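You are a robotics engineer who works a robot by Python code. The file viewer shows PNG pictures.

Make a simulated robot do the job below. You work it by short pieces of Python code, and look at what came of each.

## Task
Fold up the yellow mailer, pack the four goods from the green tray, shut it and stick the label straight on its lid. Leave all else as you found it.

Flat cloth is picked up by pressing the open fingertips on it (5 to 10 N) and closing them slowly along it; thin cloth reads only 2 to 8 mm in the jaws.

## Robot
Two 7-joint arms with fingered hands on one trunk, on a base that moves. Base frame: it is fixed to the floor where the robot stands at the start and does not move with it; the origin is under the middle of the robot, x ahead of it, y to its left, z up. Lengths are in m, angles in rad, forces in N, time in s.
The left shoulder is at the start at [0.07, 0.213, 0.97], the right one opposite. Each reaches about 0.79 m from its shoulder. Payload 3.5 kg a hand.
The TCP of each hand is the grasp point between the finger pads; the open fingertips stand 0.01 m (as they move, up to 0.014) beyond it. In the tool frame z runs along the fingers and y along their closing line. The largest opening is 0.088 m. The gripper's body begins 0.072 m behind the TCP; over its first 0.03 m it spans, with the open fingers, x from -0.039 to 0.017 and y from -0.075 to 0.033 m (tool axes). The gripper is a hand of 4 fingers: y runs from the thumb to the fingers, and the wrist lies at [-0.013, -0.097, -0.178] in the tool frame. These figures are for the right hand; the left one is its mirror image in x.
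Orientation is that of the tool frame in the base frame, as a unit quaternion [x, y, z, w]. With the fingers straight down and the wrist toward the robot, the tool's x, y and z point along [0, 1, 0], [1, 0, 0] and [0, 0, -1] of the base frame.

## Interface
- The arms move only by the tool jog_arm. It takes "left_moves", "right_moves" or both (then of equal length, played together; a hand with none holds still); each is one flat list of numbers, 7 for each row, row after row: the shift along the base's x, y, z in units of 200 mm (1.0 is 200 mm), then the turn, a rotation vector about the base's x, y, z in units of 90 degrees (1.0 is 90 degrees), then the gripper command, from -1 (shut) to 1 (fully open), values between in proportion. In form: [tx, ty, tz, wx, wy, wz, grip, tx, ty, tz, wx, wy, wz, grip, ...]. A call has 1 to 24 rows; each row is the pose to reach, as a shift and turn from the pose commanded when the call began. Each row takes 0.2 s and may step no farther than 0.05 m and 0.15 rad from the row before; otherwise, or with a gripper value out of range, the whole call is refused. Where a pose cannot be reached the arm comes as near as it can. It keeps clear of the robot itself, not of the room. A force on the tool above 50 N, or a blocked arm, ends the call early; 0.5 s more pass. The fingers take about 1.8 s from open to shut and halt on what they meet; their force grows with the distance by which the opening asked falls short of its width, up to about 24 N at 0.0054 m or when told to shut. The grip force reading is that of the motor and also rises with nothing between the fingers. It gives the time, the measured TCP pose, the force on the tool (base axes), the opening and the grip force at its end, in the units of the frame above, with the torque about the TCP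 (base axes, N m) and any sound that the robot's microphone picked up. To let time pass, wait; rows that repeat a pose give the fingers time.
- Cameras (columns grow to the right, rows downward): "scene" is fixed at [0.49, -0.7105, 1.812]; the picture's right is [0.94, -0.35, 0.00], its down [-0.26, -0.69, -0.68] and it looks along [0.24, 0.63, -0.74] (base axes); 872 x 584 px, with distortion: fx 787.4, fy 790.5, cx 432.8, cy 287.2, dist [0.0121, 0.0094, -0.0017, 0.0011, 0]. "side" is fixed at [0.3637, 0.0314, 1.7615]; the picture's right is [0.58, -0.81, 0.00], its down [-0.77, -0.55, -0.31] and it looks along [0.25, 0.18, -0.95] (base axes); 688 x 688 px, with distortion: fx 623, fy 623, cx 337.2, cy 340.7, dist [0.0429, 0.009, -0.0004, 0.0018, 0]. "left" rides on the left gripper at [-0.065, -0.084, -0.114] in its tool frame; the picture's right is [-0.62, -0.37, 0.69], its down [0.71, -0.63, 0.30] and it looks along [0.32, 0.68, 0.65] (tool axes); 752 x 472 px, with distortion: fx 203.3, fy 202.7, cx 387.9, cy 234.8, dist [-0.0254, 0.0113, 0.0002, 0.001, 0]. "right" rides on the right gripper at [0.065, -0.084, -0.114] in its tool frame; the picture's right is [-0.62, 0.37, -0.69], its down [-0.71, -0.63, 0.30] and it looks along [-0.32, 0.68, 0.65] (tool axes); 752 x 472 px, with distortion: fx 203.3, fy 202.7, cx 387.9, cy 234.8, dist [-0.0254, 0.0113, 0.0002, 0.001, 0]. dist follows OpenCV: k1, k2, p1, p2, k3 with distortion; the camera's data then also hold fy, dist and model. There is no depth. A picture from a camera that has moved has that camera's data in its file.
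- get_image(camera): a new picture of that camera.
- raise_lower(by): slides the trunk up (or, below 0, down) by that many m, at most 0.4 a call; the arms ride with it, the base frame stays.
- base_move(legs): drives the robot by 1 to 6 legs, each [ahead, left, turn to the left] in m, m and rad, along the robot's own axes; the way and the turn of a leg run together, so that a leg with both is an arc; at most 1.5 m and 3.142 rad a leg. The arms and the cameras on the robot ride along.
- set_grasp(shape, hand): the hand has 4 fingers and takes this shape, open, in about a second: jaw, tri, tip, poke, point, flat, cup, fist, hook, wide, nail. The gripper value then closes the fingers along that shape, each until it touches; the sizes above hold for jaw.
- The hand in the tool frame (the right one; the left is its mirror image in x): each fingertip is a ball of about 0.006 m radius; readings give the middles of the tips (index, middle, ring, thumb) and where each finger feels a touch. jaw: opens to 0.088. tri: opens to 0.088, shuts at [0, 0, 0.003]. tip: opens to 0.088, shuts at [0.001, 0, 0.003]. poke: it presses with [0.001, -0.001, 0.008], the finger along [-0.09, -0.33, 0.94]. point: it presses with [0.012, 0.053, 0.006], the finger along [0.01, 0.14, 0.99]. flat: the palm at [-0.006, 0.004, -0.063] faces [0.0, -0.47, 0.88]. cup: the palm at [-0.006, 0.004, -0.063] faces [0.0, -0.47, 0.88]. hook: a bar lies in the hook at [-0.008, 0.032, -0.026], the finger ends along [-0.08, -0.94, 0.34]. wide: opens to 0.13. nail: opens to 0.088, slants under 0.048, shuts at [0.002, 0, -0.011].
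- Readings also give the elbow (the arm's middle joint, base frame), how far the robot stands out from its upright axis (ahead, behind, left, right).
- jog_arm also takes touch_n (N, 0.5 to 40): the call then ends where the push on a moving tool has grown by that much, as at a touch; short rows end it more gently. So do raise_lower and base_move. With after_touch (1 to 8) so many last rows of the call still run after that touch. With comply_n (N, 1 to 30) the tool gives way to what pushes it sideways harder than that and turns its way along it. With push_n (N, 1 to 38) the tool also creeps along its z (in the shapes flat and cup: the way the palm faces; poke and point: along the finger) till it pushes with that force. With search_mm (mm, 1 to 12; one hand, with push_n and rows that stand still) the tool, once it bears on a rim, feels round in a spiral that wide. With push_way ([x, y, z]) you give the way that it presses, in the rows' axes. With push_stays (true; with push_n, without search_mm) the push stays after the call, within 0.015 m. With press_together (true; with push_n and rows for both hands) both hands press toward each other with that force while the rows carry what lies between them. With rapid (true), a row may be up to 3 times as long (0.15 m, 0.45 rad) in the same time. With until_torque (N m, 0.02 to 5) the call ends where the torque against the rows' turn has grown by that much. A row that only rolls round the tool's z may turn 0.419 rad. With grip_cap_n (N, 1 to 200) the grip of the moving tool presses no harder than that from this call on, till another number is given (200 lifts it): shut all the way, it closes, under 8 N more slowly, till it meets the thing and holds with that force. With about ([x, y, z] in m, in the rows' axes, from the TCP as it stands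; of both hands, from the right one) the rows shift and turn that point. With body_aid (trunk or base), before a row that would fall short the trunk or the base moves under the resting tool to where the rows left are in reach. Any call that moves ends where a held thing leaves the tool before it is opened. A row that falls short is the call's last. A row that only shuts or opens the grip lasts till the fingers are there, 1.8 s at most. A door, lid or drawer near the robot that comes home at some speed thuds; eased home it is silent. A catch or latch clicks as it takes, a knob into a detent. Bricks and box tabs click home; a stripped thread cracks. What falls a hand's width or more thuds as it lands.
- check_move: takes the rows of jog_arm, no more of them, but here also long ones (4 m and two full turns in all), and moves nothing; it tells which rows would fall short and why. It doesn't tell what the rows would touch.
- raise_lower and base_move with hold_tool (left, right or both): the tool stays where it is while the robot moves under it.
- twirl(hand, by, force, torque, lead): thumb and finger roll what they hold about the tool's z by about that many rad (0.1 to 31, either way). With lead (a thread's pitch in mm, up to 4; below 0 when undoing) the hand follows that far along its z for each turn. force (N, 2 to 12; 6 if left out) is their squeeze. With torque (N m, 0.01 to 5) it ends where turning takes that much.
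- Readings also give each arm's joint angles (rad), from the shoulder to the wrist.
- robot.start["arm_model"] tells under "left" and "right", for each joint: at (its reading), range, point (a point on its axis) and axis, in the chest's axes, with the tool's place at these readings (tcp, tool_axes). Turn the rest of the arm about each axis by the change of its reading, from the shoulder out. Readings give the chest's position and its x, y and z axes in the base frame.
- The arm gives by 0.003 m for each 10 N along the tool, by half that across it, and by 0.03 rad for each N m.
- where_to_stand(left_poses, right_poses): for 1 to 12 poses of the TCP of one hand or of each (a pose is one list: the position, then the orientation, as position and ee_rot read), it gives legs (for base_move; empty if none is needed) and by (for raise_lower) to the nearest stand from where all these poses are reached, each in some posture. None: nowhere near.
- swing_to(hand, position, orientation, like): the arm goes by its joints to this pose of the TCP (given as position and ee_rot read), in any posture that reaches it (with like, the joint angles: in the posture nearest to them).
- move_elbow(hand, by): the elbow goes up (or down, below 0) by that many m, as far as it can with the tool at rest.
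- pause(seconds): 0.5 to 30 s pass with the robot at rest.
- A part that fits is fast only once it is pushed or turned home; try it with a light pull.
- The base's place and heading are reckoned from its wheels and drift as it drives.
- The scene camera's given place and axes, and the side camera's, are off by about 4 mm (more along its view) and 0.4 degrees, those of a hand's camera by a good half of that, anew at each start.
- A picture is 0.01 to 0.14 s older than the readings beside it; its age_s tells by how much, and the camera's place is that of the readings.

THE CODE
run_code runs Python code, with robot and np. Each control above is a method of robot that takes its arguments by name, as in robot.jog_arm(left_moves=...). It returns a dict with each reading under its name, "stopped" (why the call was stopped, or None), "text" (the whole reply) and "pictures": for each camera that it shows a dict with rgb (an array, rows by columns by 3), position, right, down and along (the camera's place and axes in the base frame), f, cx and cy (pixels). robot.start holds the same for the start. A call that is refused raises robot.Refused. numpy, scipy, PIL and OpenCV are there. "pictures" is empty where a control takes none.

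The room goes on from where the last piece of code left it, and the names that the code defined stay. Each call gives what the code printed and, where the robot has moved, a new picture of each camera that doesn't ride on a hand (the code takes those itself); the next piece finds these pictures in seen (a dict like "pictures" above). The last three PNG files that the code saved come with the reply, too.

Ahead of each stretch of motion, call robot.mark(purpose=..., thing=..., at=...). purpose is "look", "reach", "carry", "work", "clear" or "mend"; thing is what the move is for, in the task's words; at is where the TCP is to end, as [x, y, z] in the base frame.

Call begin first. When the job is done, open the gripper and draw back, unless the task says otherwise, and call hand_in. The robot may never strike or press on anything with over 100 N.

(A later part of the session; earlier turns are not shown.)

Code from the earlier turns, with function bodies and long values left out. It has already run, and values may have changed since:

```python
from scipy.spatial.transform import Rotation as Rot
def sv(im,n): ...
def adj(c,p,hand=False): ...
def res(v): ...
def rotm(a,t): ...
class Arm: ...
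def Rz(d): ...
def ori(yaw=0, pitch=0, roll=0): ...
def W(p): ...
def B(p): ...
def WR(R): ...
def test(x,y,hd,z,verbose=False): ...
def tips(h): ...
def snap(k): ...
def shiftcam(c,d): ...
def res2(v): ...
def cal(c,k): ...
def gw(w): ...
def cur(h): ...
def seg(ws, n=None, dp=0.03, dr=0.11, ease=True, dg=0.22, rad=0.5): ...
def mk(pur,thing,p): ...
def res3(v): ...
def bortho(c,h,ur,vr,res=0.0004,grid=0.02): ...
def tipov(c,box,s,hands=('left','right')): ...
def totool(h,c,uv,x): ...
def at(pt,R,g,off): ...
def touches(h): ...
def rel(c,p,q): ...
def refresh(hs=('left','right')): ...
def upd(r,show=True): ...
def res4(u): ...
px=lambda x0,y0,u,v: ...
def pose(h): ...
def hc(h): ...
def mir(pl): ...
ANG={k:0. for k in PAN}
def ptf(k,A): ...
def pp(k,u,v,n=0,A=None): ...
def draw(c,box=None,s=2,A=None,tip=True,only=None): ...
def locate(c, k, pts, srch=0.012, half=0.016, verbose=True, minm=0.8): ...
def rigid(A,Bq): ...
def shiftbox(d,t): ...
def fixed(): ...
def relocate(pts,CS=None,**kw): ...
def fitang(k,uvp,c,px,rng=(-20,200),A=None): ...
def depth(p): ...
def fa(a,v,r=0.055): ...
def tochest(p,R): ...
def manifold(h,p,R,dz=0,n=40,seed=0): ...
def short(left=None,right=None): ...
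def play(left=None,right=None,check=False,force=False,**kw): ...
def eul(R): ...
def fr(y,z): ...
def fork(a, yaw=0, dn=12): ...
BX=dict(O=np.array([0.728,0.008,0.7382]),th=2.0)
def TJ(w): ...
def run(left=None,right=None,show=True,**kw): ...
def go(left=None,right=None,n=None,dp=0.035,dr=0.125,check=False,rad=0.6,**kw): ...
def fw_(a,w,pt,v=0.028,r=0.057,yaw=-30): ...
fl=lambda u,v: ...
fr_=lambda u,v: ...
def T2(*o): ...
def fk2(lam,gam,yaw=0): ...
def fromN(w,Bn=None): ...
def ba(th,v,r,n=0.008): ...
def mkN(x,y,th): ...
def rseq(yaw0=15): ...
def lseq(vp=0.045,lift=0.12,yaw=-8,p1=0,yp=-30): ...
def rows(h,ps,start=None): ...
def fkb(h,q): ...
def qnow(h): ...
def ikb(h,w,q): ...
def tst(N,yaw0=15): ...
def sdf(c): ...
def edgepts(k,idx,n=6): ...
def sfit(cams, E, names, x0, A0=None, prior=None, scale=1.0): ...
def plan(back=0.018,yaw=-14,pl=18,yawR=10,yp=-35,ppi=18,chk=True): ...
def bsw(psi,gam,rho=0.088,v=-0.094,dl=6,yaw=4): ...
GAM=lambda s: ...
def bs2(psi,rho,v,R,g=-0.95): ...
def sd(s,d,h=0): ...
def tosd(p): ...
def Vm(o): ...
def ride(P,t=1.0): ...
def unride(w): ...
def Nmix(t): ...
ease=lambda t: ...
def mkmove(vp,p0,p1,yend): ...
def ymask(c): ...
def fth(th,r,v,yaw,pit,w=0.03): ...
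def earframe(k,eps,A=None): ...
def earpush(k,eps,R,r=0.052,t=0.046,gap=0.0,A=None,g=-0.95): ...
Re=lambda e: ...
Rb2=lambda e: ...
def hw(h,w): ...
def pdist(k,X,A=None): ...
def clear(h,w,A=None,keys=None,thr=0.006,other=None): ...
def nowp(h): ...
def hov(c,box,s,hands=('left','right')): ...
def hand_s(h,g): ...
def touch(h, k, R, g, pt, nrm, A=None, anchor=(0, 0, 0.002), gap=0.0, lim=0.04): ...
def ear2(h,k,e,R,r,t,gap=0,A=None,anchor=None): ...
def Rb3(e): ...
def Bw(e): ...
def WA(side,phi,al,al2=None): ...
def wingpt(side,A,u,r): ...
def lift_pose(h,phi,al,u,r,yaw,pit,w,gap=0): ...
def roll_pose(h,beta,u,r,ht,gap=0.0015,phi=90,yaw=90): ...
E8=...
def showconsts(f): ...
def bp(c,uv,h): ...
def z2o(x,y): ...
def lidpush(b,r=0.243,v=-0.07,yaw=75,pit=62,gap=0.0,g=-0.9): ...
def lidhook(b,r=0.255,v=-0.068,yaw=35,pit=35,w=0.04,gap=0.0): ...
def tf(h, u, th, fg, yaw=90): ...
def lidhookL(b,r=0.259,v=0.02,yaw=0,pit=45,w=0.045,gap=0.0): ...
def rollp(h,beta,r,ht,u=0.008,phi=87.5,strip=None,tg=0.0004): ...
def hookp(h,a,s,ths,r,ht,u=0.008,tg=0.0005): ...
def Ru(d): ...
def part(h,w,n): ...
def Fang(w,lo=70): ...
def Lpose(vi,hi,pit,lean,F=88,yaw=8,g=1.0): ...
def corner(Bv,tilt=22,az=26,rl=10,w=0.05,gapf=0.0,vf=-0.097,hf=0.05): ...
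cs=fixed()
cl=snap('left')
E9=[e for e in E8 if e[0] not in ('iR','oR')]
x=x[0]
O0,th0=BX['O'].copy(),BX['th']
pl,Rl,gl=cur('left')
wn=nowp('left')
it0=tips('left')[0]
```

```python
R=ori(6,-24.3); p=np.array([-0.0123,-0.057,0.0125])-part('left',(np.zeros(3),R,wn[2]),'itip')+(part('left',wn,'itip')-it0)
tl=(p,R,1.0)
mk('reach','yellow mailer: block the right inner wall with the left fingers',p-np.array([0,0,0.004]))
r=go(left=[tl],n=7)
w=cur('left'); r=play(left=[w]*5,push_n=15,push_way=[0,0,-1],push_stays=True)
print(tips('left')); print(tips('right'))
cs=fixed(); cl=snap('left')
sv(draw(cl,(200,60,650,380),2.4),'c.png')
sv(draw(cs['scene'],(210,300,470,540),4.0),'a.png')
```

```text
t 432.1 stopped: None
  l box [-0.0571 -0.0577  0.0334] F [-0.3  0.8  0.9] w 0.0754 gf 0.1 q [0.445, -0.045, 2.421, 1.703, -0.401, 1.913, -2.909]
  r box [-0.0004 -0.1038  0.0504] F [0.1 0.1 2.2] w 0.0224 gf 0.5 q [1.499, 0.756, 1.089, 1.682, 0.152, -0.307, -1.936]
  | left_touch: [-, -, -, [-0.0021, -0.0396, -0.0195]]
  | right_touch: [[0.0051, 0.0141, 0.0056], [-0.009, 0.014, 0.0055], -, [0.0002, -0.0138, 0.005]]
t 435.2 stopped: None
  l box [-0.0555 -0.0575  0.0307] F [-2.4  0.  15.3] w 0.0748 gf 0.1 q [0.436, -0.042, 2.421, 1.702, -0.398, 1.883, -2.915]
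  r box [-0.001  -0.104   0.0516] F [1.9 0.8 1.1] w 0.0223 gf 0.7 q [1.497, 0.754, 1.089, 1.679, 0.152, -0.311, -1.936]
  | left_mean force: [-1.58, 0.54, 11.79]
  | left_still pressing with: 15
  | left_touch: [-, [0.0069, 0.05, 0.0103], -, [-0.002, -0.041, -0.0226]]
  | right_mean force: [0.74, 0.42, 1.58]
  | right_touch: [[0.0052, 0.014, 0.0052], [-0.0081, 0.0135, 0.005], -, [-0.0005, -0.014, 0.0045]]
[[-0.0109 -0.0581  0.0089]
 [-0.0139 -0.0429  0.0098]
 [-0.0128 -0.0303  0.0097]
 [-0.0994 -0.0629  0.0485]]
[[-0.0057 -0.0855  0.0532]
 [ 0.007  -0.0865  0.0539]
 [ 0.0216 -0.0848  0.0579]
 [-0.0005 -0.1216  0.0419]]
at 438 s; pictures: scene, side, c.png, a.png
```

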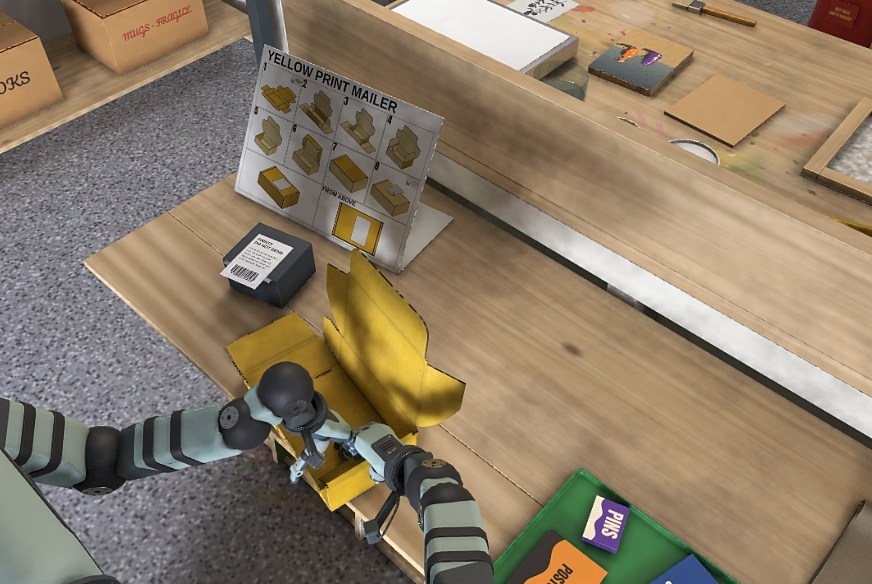

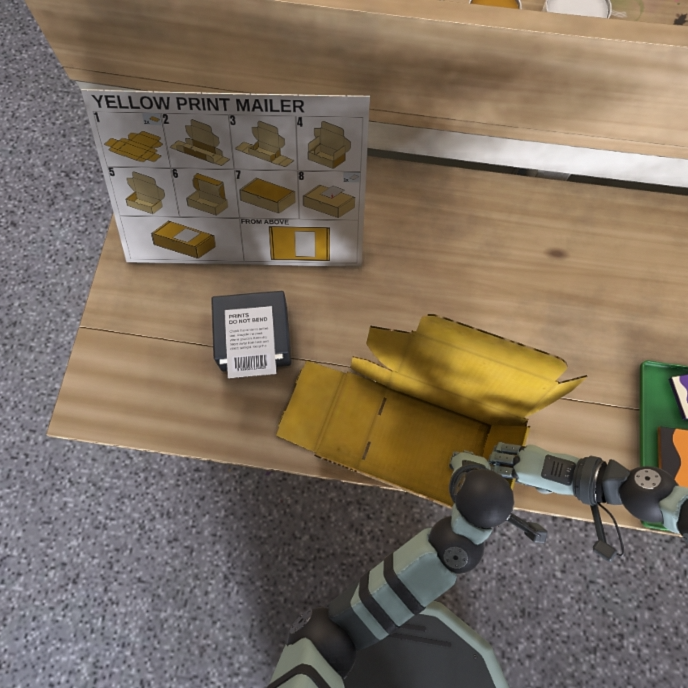

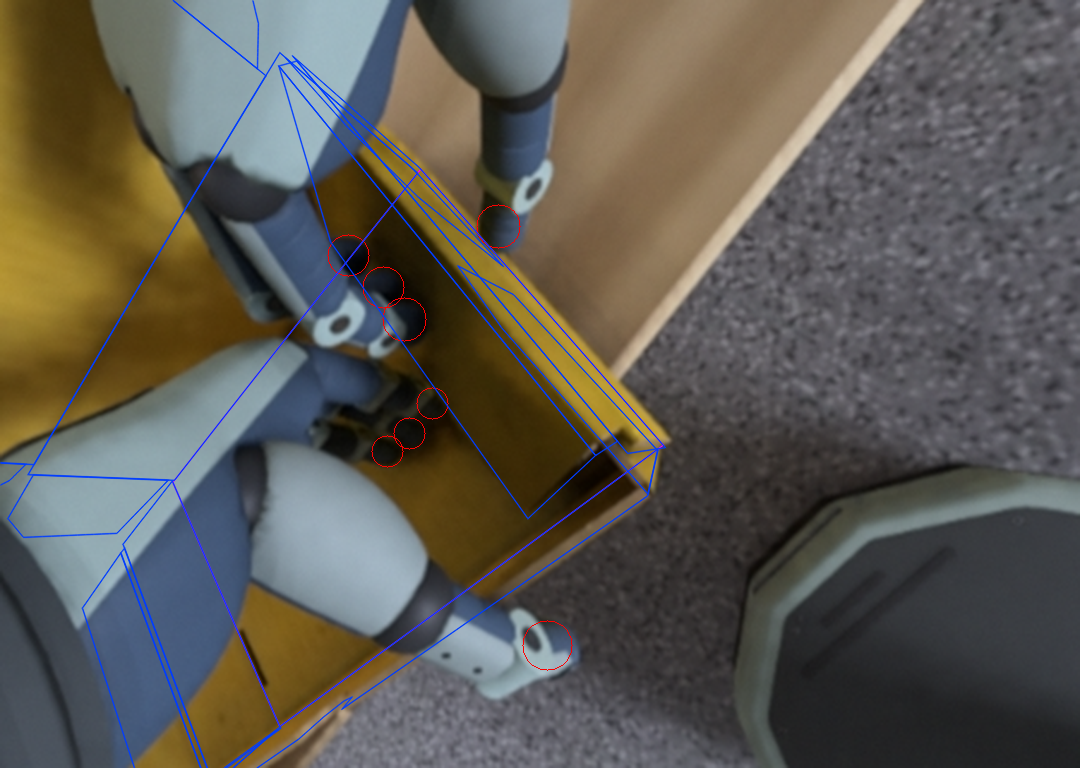

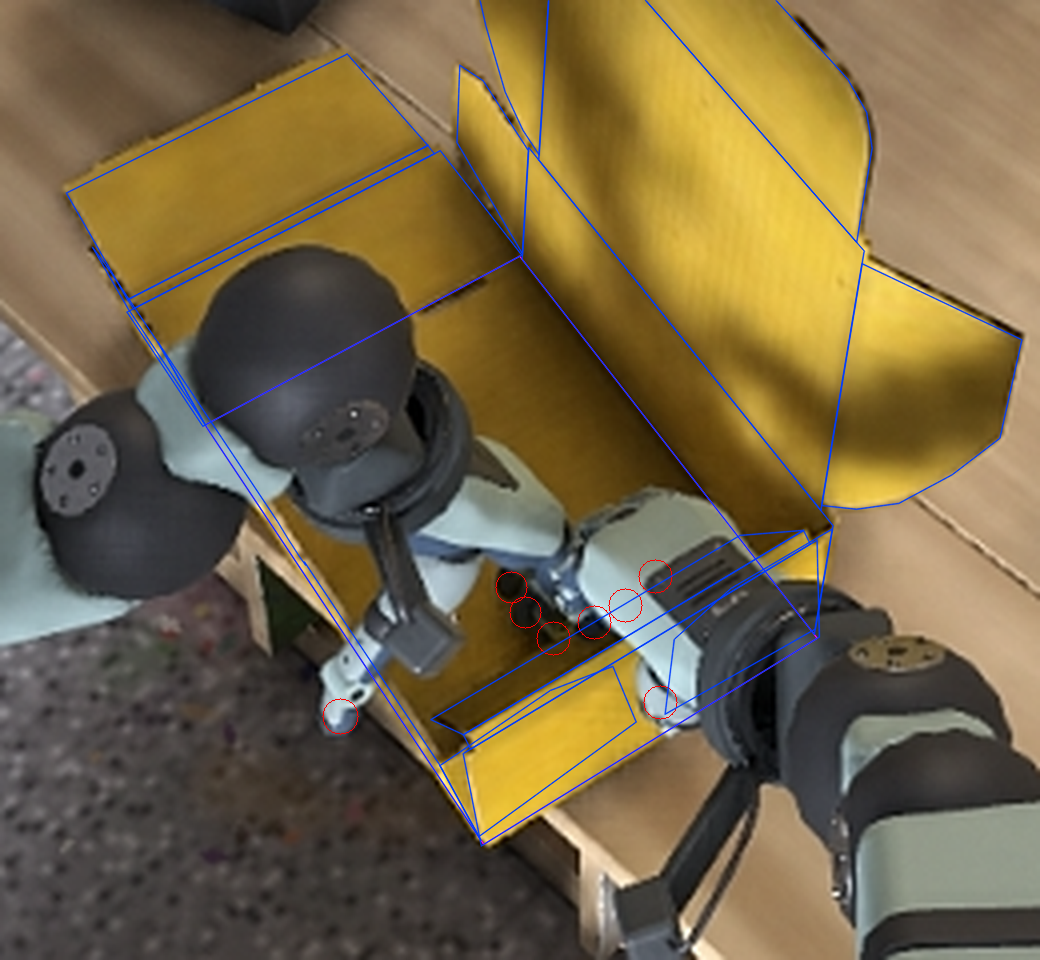

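```python
CF=corner(89.5,22,19,6,0.05,vf=-0.0935,hf=0.048)
print(np.round(CF[0],4),np.round(part('right',CF,'ttip'),4),clear('right',CF,dict(ANG,B=89.5),thr=0.01,other=nowp('left')))
w0=cur('right')
def mix(R0,R1,t): return R0@Rot.from_rotvec(Rot.from_matrix(R0.T@R1).as_rotvec()*t).as_matrix()
zc=CF[1][:,2]
ws=[w0,(np.array([0.003,-0.113,0.068]),ori(91,28),-0.35),(np.array([0.012,-0.135,0.088]),mix(ori(91,32),CF[1],0.12),-0.25),
    (np.array([0.04,-0.165,0.08]),mix(ori(91,32),CF[1],0.55),0.0),(CF[0]+np.array([0.022,-0.045,0.012]),mix(ori(91,32),CF[1],0.95),CF[2]),
    (CF[0]+np.array([0.016,-0.018,0.003]),CF[1],CF[2]),(CF[0]+np.array([0.012,-0.003,0]),CF[1],CF[2])]
rw=seg(ws,dp=0.018,dr=0.125)+seg([ws[-1],CF],n=4)
print(len(rw),short(right=rw[:24]))
for w in rw: print(np.round(w[0],3),round(w[2],2),clear('right',w,dict(ANG,iR=88),thr=0.008,other=nowp('left')))
```

```text
[ 0.055  -0.1089  0.0415] [ 0.0251 -0.1185  0.0377] ['B:itip -0', 'eBR:ttip -1', 'oR:ttip -2', 'iR:itip 5']
23 None
[ 0.    -0.107  0.057] -0.43 ['eBR:ttip 7', 'oR:ttip 4', 'iR:itip -2', 'hand:mpip-palm 12']
[ 0.002 -0.111  0.064] -0.38 ['tR:rtip 8', 'iR:itip 2', 'hand:idip-palm 17']
[ 0.005 -0.118  0.072] -0.33 ['tR:mtip 4', 'iR:mtip 4']
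[ 0.009 -0.127  0.08 ] -0.29 ['tR:mtip 7', 'iR:mtip 7']
[ 0.013 -0.135  0.087] -0.24 []
[ 0.018 -0.141  0.086] -0.2 []
[ 0.023 -0.147  0.085] -0.15 []
[ 0.029 -0.153  0.083] -0.1 []
[ 0.035 -0.159  0.082] -0.05 []
[ 0.041 -0.164  0.079] 0.0 []
[ 0.049 -0.162  0.074] 0.03 []
[ 0.057 -0.16   0.068] 0.06 []
[ 0.064 -0.158  0.062] 0.09 []
[ 0.072 -0.155  0.057] 0.12 []
[ 0.075 -0.15   0.053] 0.14 []
[ 0.074 -0.139  0.049] 0.14 []
[ 0.071 -0.129  0.045] 0.14 []
[ 0.069 -0.119  0.043] 0.14 ['B:itip 7']
[ 0.067 -0.112  0.042] 0.14 ['B:itip 5', 'eBR:ttip 2', 'oR:ttip 1']
[ 0.065 -0.111  0.042] 0.14 ['B:itip 3', 'eBR:ttip 1', 'oR:ttip 1']
[ 0.061 -0.11   0.042] 0.14 ['B:itip -1', 'eBR:ttip 0', 'oR:ttip -0']
[ 0.057 -0.11   0.042] 0.14 ['B:itip -4', 'eBR:ttip -1', 'oR:ttip -1', 'dR:ipip 8']
[ 0.055 -0.109  0.042] 0.14 ['B:itip -6', 'eBR:ttip -1', 'oR:ttip -2', 'iR:itip 6', 'dR:ipip 8']
at 441 s; pictures: scene, side
```

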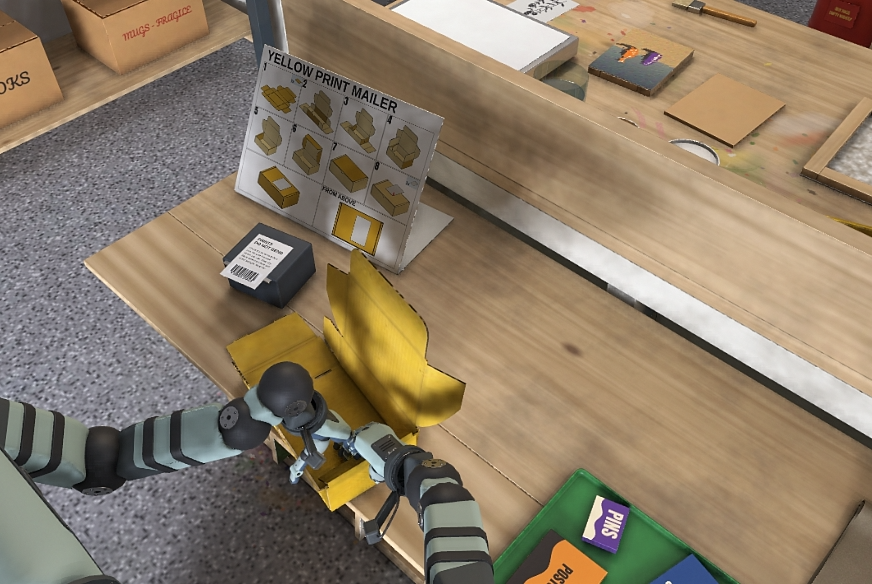

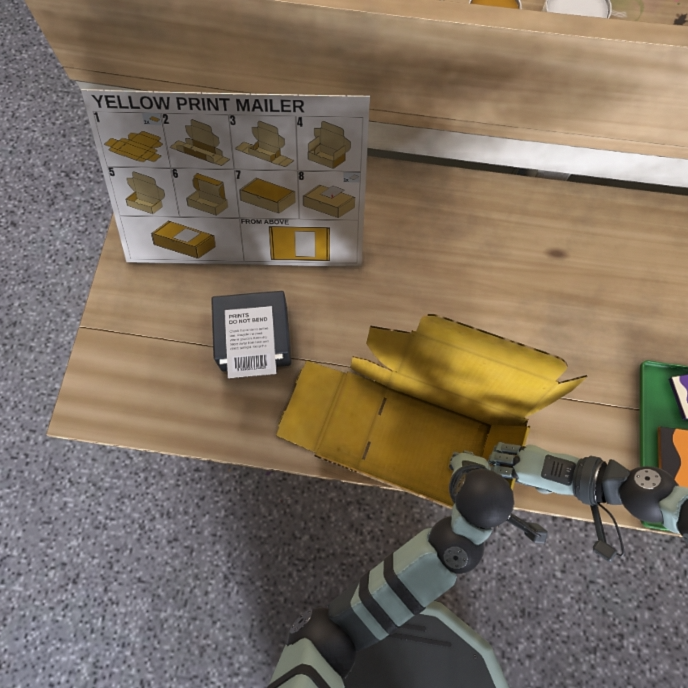

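```python
sh=np.array([0,-0.0028,0]); CF=(CF[0]+sh,CF[1],CF[2])
ws=ws[:4]+[(w[0]+sh,w[1],w[2]) for w in ws[4:]]
rw=seg(ws,dp=0.018,dr=0.125)+seg([ws[-1],CF],n=4)
mk('work','yellow mailer: hold the back wall upright at the right corner',CF[0])
r=play(right=rw)
print(tips('right'))
cs=fixed(); cl=snap('left'); cr=snap('right')
A=dict(ANG,B=89,iR=85,tR=55,F=85)
sv(draw(cl,(200,0,650,380),2.4,A),'c.png')
sv(draw(cr,(150,0,600,400),2.2,A),'b.png')
sv(draw(cs['scene'],(210,230,500,540),3.2,A),'a.png')
```

```text
t 446.8 stopped: None
  l box [-0.0547 -0.0581  0.0319] F [-4.3  1.7 16.1] w 0.0769 gf 0.1 q [0.435, -0.038, 2.416, 1.707, -0.4, 1.878, -2.909]
  r box [ 0.054  -0.1114  0.0404] F [ 0.9 -2.7  0.7] w 0.0507 gf 0.0 q [0.925, 0.792, 1.539, 1.388, -0.159, -0.391, -0.806]
  | left_still pressing with: 15
  | left_touch: [[-0.0109, 0.0385, -0.0107], [0.0065, 0.0537, 0.011], -, [-0.002, -0.0401, -0.022]]
  | right_touch: [[0.0058, 0.0281, 0.0043], -, -, [0.0018, -0.031, 0.0089]]
[[ 0.0816 -0.0953  0.0474]
 [ 0.085  -0.1003  0.0335]
 [ 0.0877 -0.1065  0.0224]
 [ 0.0252 -0.1205  0.0347]]
at 450 s; pictures: scene, side, c.png, b.png, a.png
```

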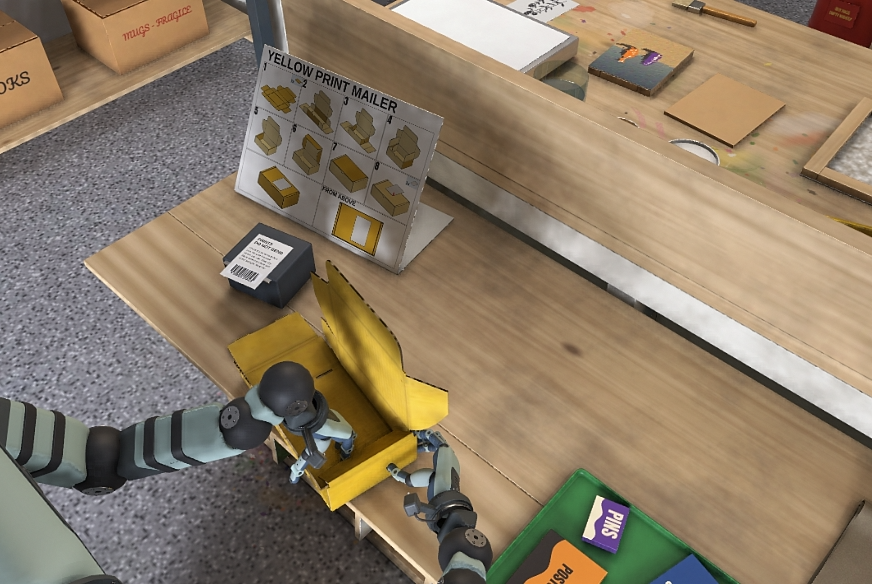

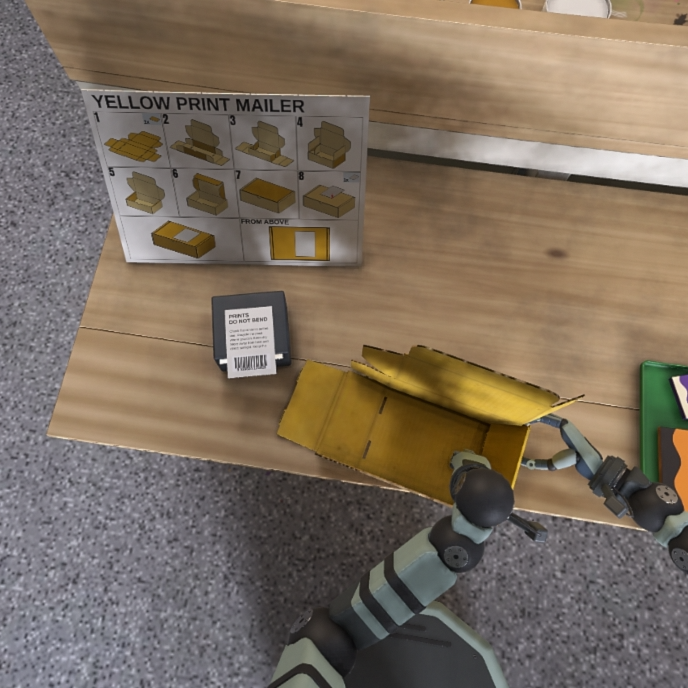

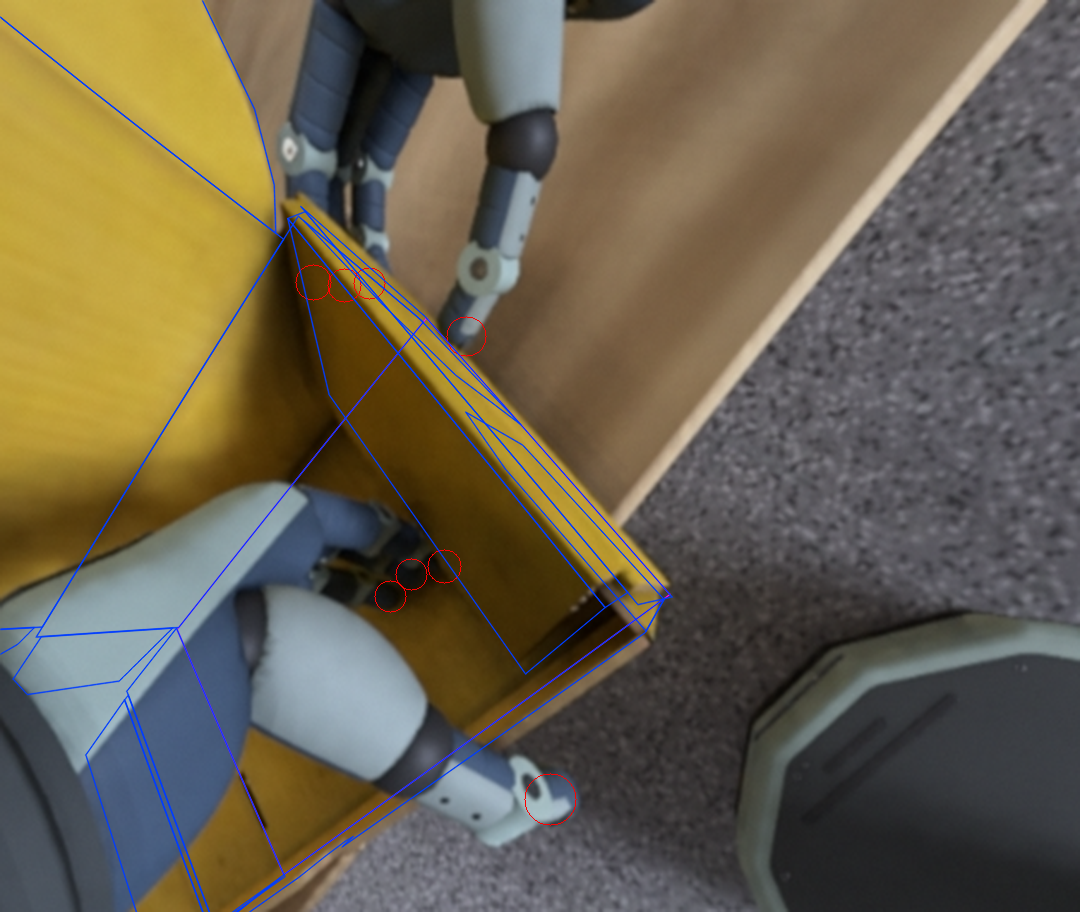

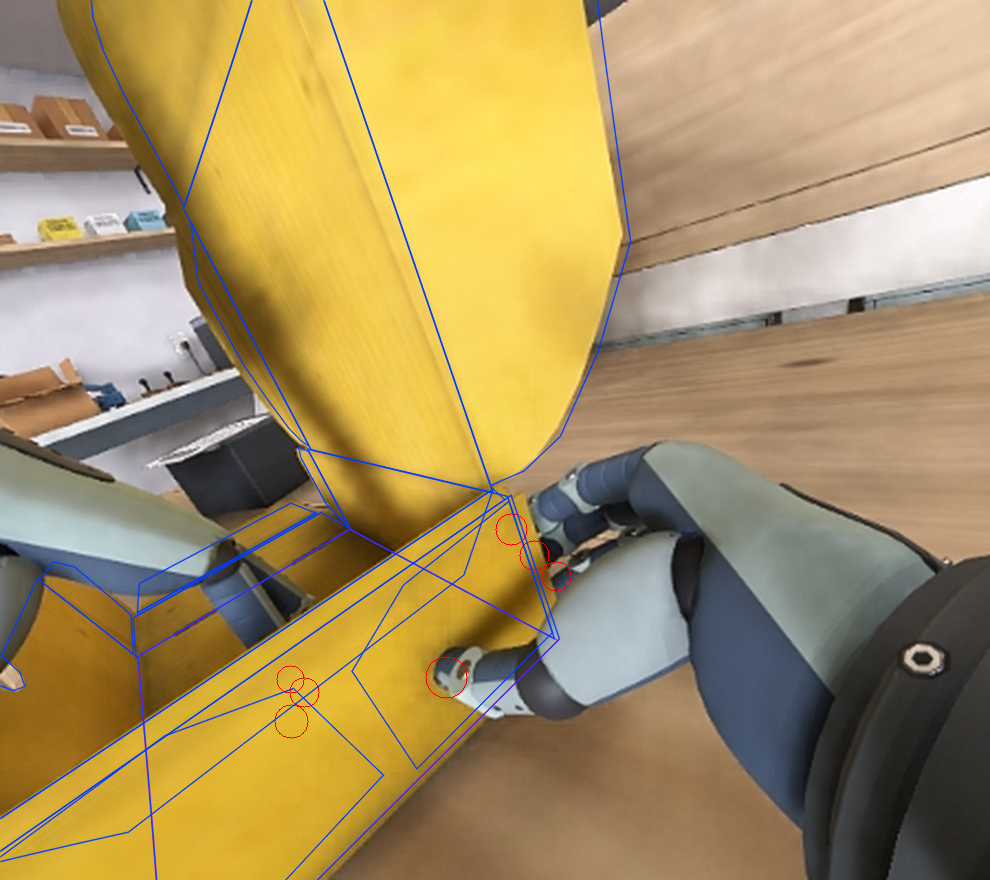

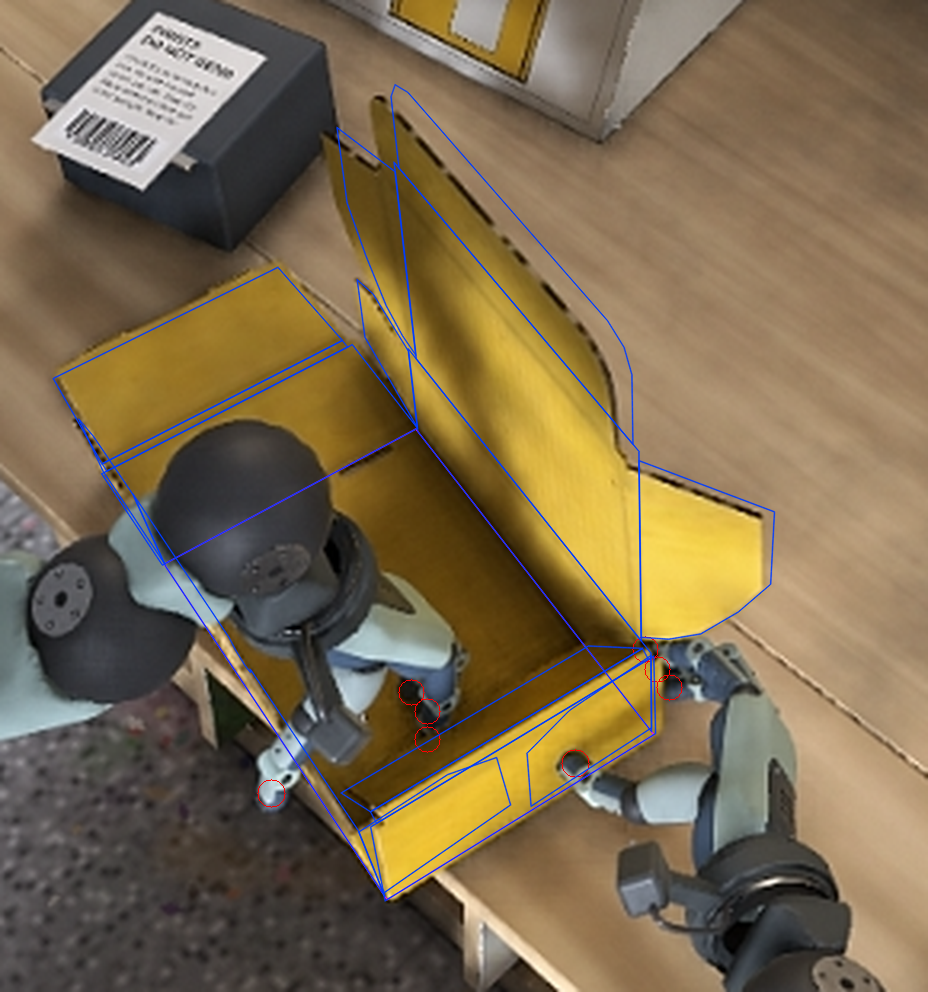

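```python
ANG.update({'B':91,'F':84,'iR':85,'tR':55})
ge=0.7136
def Lp(vi,hi,pit,lean,F,yaw):
    w=Lpose(vi-0.0007,hi+0.0017,pit,lean,F+2,yaw,ge); return (w[0],w[1],1.0)
La=Lp(-0.058,0.013,-24,0,84,6); Lb=Lp(-0.061,0.023,-21,1,88,5); Lc=Lp(-0.08,0.023,-20,3,89,4); Ld=Lp(-0.0975,0.022,-20,5,89,3)
for w in (La,Lb,Lc,Ld): print(np.round(w[0],4),np.round(part('left',(w[0],w[1],ge),'ttip'),3),np.round(ikb('left',w,qnow('left'))[0],2),clear('left',(w[0],w[1],ge),ANG,['tR','oR','eFR'],thr=0.01,other=nowp('right')))
stl=(np.array([-0.0571,-0.0577,0.0234]),ori(6,-24.3),1.0)
rw1=seg([stl,La,Lb],n=6)
mk('work','yellow mailer: press the right inner wall out against the ears',Ld[0])
r=play(left=rw1,start={'left':stl},force=True)
print(tips('left'))
cl=snap('left'); A=dict(ANG,F=88); sv(draw(cl,(200,0,650,380),2.4,A),'c.png')
```

```text
[-0.0549 -0.0578  0.0352] [-0.096 -0.062  0.051] [ 0.41 -0.09  2.52  1.69 -0.19  1.88 -2.8 ] ['bench:itip 8']
[-0.041  -0.0599  0.0431] [-0.083 -0.063  0.057] [ 0.42 -0.1   2.54  1.69 -0.15  1.84 -2.8 ] []
[-0.0395 -0.0776  0.0423] [-0.082 -0.08   0.056] [ 0.4  -0.14  2.55  1.68 -0.12  1.81 -2.78] []
[-0.0395 -0.0938  0.0411] [-0.082 -0.095  0.055] [ 0.39 -0.18  2.57  1.66 -0.1   1.78 -2.78] ['tR:tpr 7', 'oR:itip 7', 'eFR:itip 5', 'hand:idip-ttip 18']
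t 453.0 stopped: None
  l box [-0.0416 -0.0589  0.0441] F [-2.4  2.2  0. ] w 0.076 gf 0.1 q [0.459, -0.058, 2.442, 1.7, -0.389, 1.871, -2.93]
  r box [ 0.055  -0.1121  0.0402] F [ 2.6 -2.2  0. ] w 0.046 gf 1.0 q [0.929, 0.796, 1.538, 1.393, -0.157, -0.389, -0.808]
  | left_touch: [[-0.0095, 0.0404, 0.0007], -, -, [0.0003, -0.0436, -0.013]]
  | right_touch: [[0.0061, 0.0256, 0.0054], -, -, [0.0033, -0.0321, 0.0086]]
[[-0.0044 -0.0602  0.0244]
 [ 0.0028 -0.0469  0.0226]
 [ 0.0021 -0.0324  0.0244]
 [-0.0858 -0.0622  0.0621]]
at 455 s; pictures: scene, side, c.png
```

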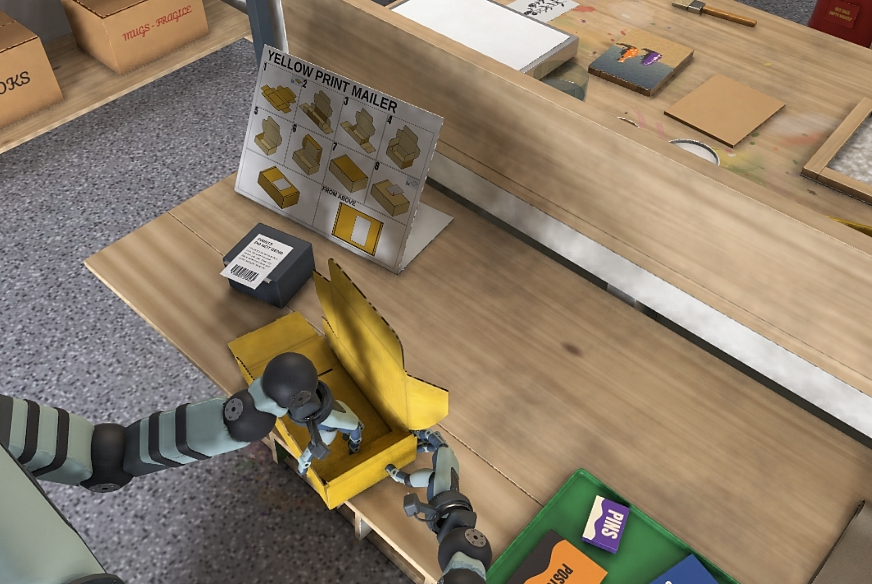

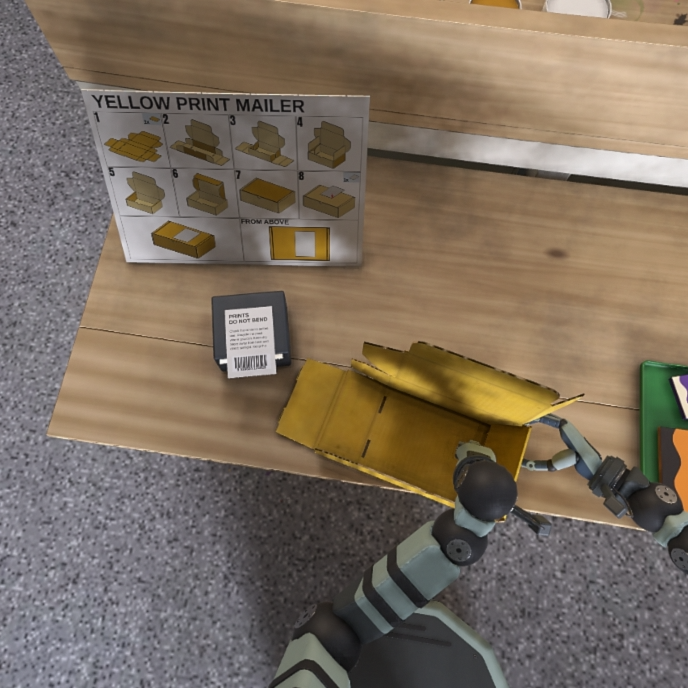

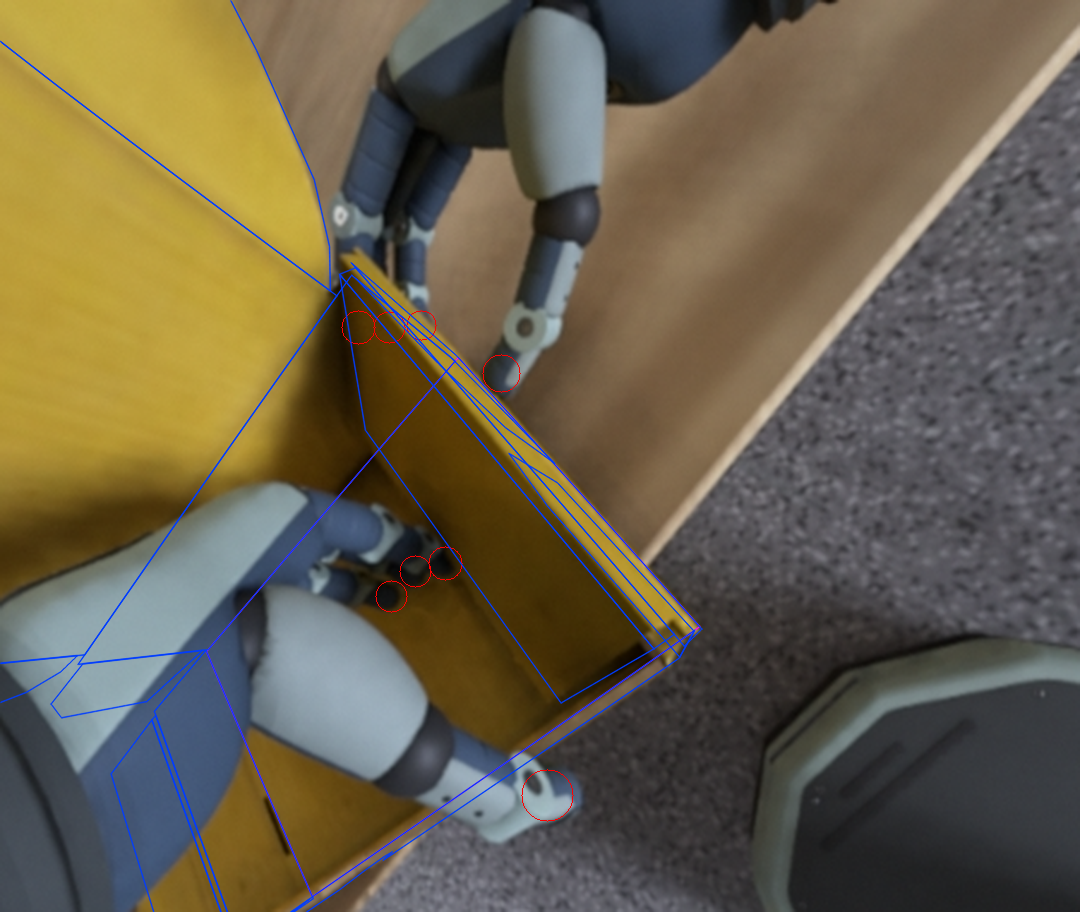

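```python
ANG['F']=89
w0=cur('left'); d=np.array([w0[0][0]-Lb[0][0]-0.001,0,0])
rw=seg([w0,(Lc[0]+d,Lc[1],1.0),(Ld[0]+d,Ld[1],1.0)],n=8)
r=play(left=rw,touch_n=10)
print([l for l in r['text'].split('\n') if 'sound' in l or 'click' in l])
print(tips('left')); print(tips('right'))
cs=fixed(); cl=snap('left'); cr=snap('right')
A=dict(ANG,iR=95,tR=80)
sv(draw(cl,(300,100,600,400),3.4,A),'c.png')
sv(draw(cr,(150,150,450,400),3.4,A),'b.png')
sv(draw(cs['side'],(380,380,580,540),5,A),'a.png')
```

```text
t 459.4 stopped: None
  l box [-0.0398 -0.0934  0.0423] F [-1.1  2.7  1.4] w 0.0753 gf 0.1 q [0.417, -0.126, 2.443, 1.688, -0.393, 1.792, -2.943]
  r box [ 0.0545 -0.1125  0.0388] F [ 1.7 -3.6  0.9] w 0.0459 gf 0.7 q [0.929, 0.796, 1.538, 1.391, -0.155, -0.394, -0.808]
  | left_touch: [[-0.0084, 0.0422, 0.0068], -, -, [-0.0008, -0.0441, -0.0132]]
  | right_touch: [[0.0056, 0.0253, 0.0053], -, [-0.0219, 0.0193, 0.0013], [0.0021, -0.0337, 0.0089]]
[]
[[-0.0035 -0.0966  0.0251]
 [ 0.0059 -0.0845  0.0219]
 [ 0.0055 -0.0699  0.0225]
 [-0.0846 -0.0957  0.059 ]]
[[ 0.0785 -0.0971  0.045 ]
 [ 0.0825 -0.1031  0.0324]
 [ 0.0825 -0.1115  0.0196]
 [ 0.0261 -0.1223  0.0348]]
at 463 s; pictures: scene, side, c.png, b.png, a.png
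```

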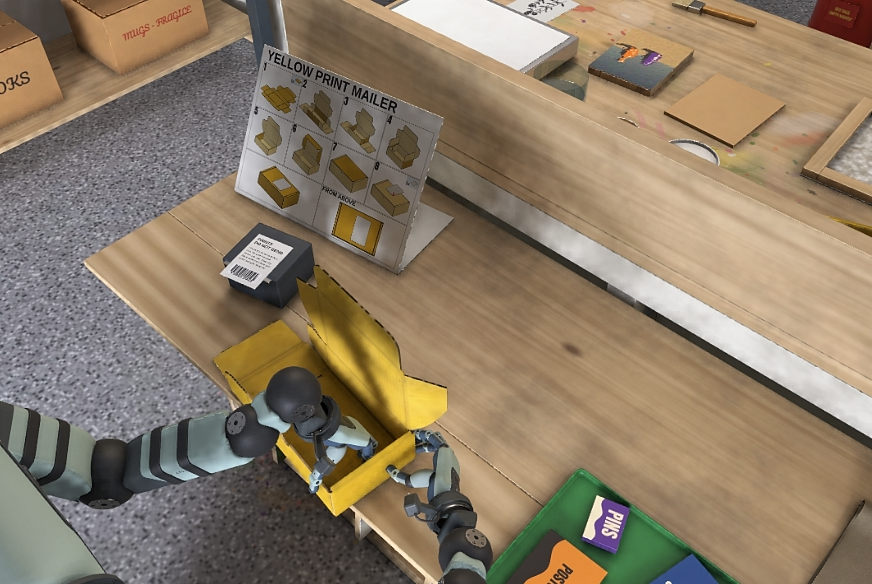

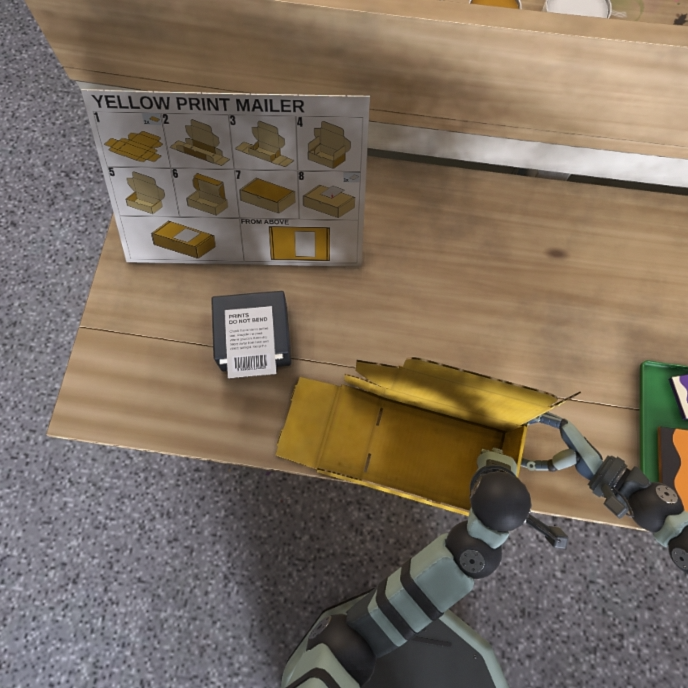

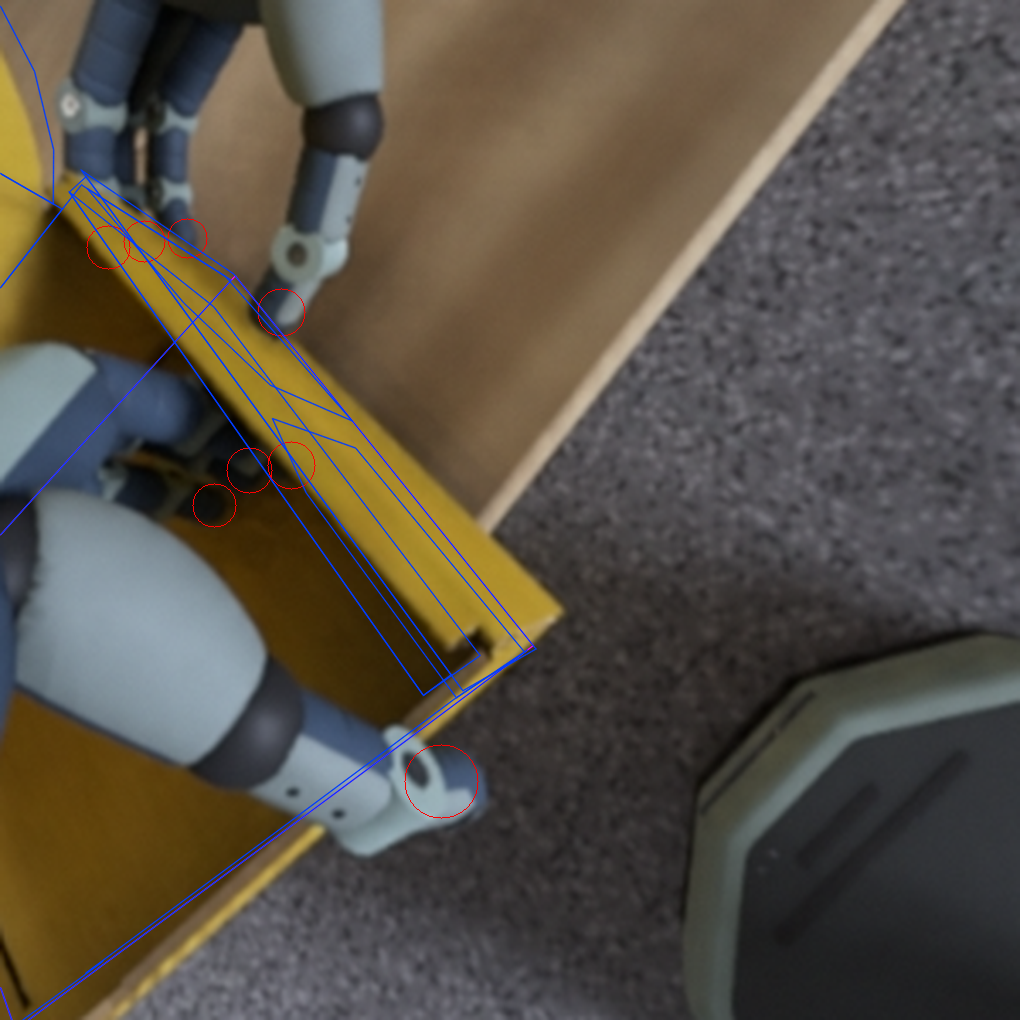

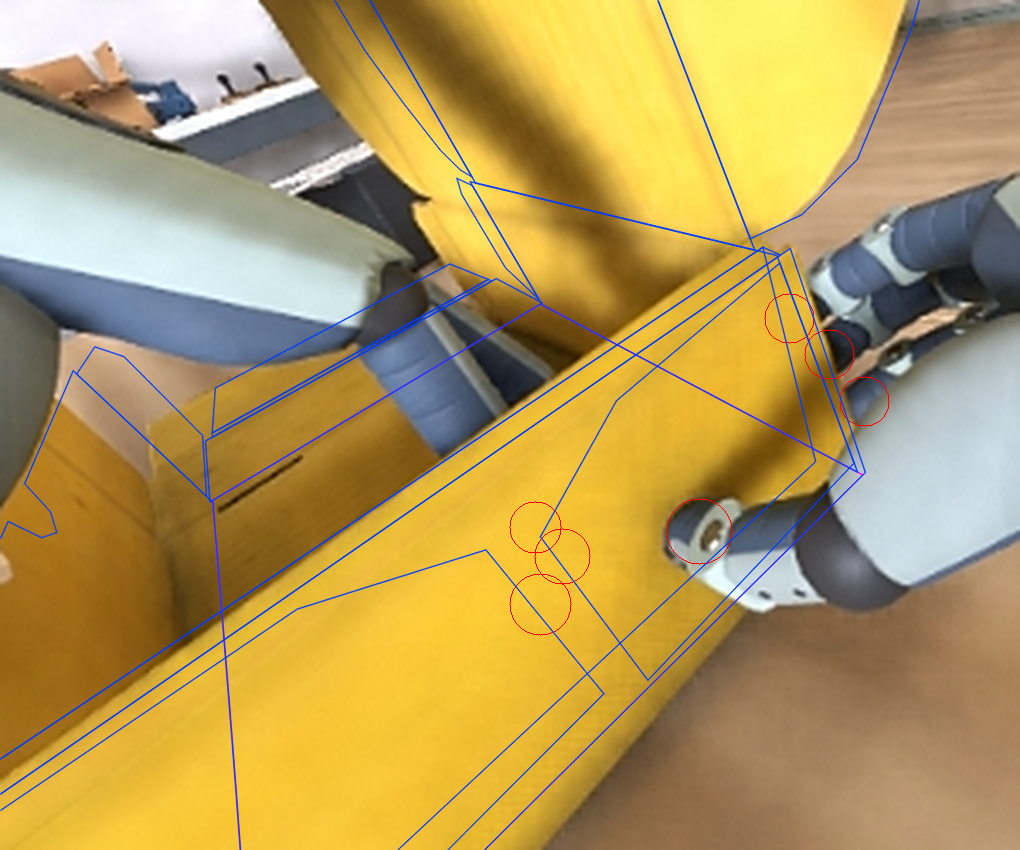

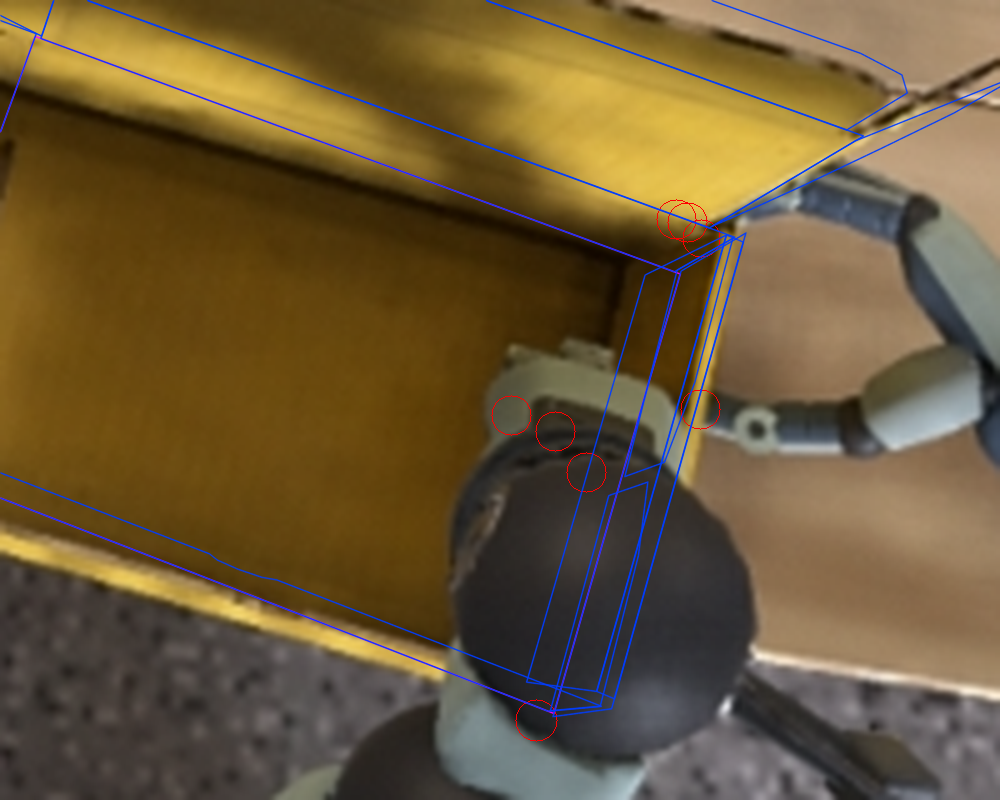

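```python
def refit(E,extra=(),x0=(0,0,0),cams=None):
    cams=cams or [cs['scene'],cs['side']]
    x=sfit(cams,E,['x','y','yaw']+list(extra),list(x0)+[ANG[k] for k in extra])[0]
    shiftbox([x[0]/1000,x[1]/1000],x[2]); ANG.update({k:float(v) for k,v in zip(extra,x[3:])})
    return x
refit(E9,('B','dR'),(-9,0,4))
ANG.update({'iR':92,'tR':78,'oR':90})
print(tips('left')); print(tips('right'))
sv(draw(cl,(300,100,600,400),3.4),'c.png')
sv(draw(cr,(50,50,450,450),2.6),'b.png')
sv(draw(cs['side'],(265,330,595,540),3.2),'a.png')
```

```text
{'x': -7.1, 'y': -4.2, 'yaw': 5.2, 'B': 91.8, 'dR': -43.3} inl 0.74
box now {'O': array([ 0.5773, -0.0297,  0.7382]), 'th': np.float64(20.17036075871627)}
[[-0.0047 -0.0923  0.0251]
 [ 0.0056 -0.0811  0.0219]
 [ 0.0067 -0.0665  0.0225]
 [-0.0855 -0.0841  0.059 ]]
[[ 0.0769 -0.1002  0.045 ]
 [ 0.0802 -0.1066  0.0324]
 [ 0.0795 -0.115   0.0196]
 [ 0.0223 -0.1206  0.0348]]
at 463 s; pictures: c.png, b.png, a.png
```

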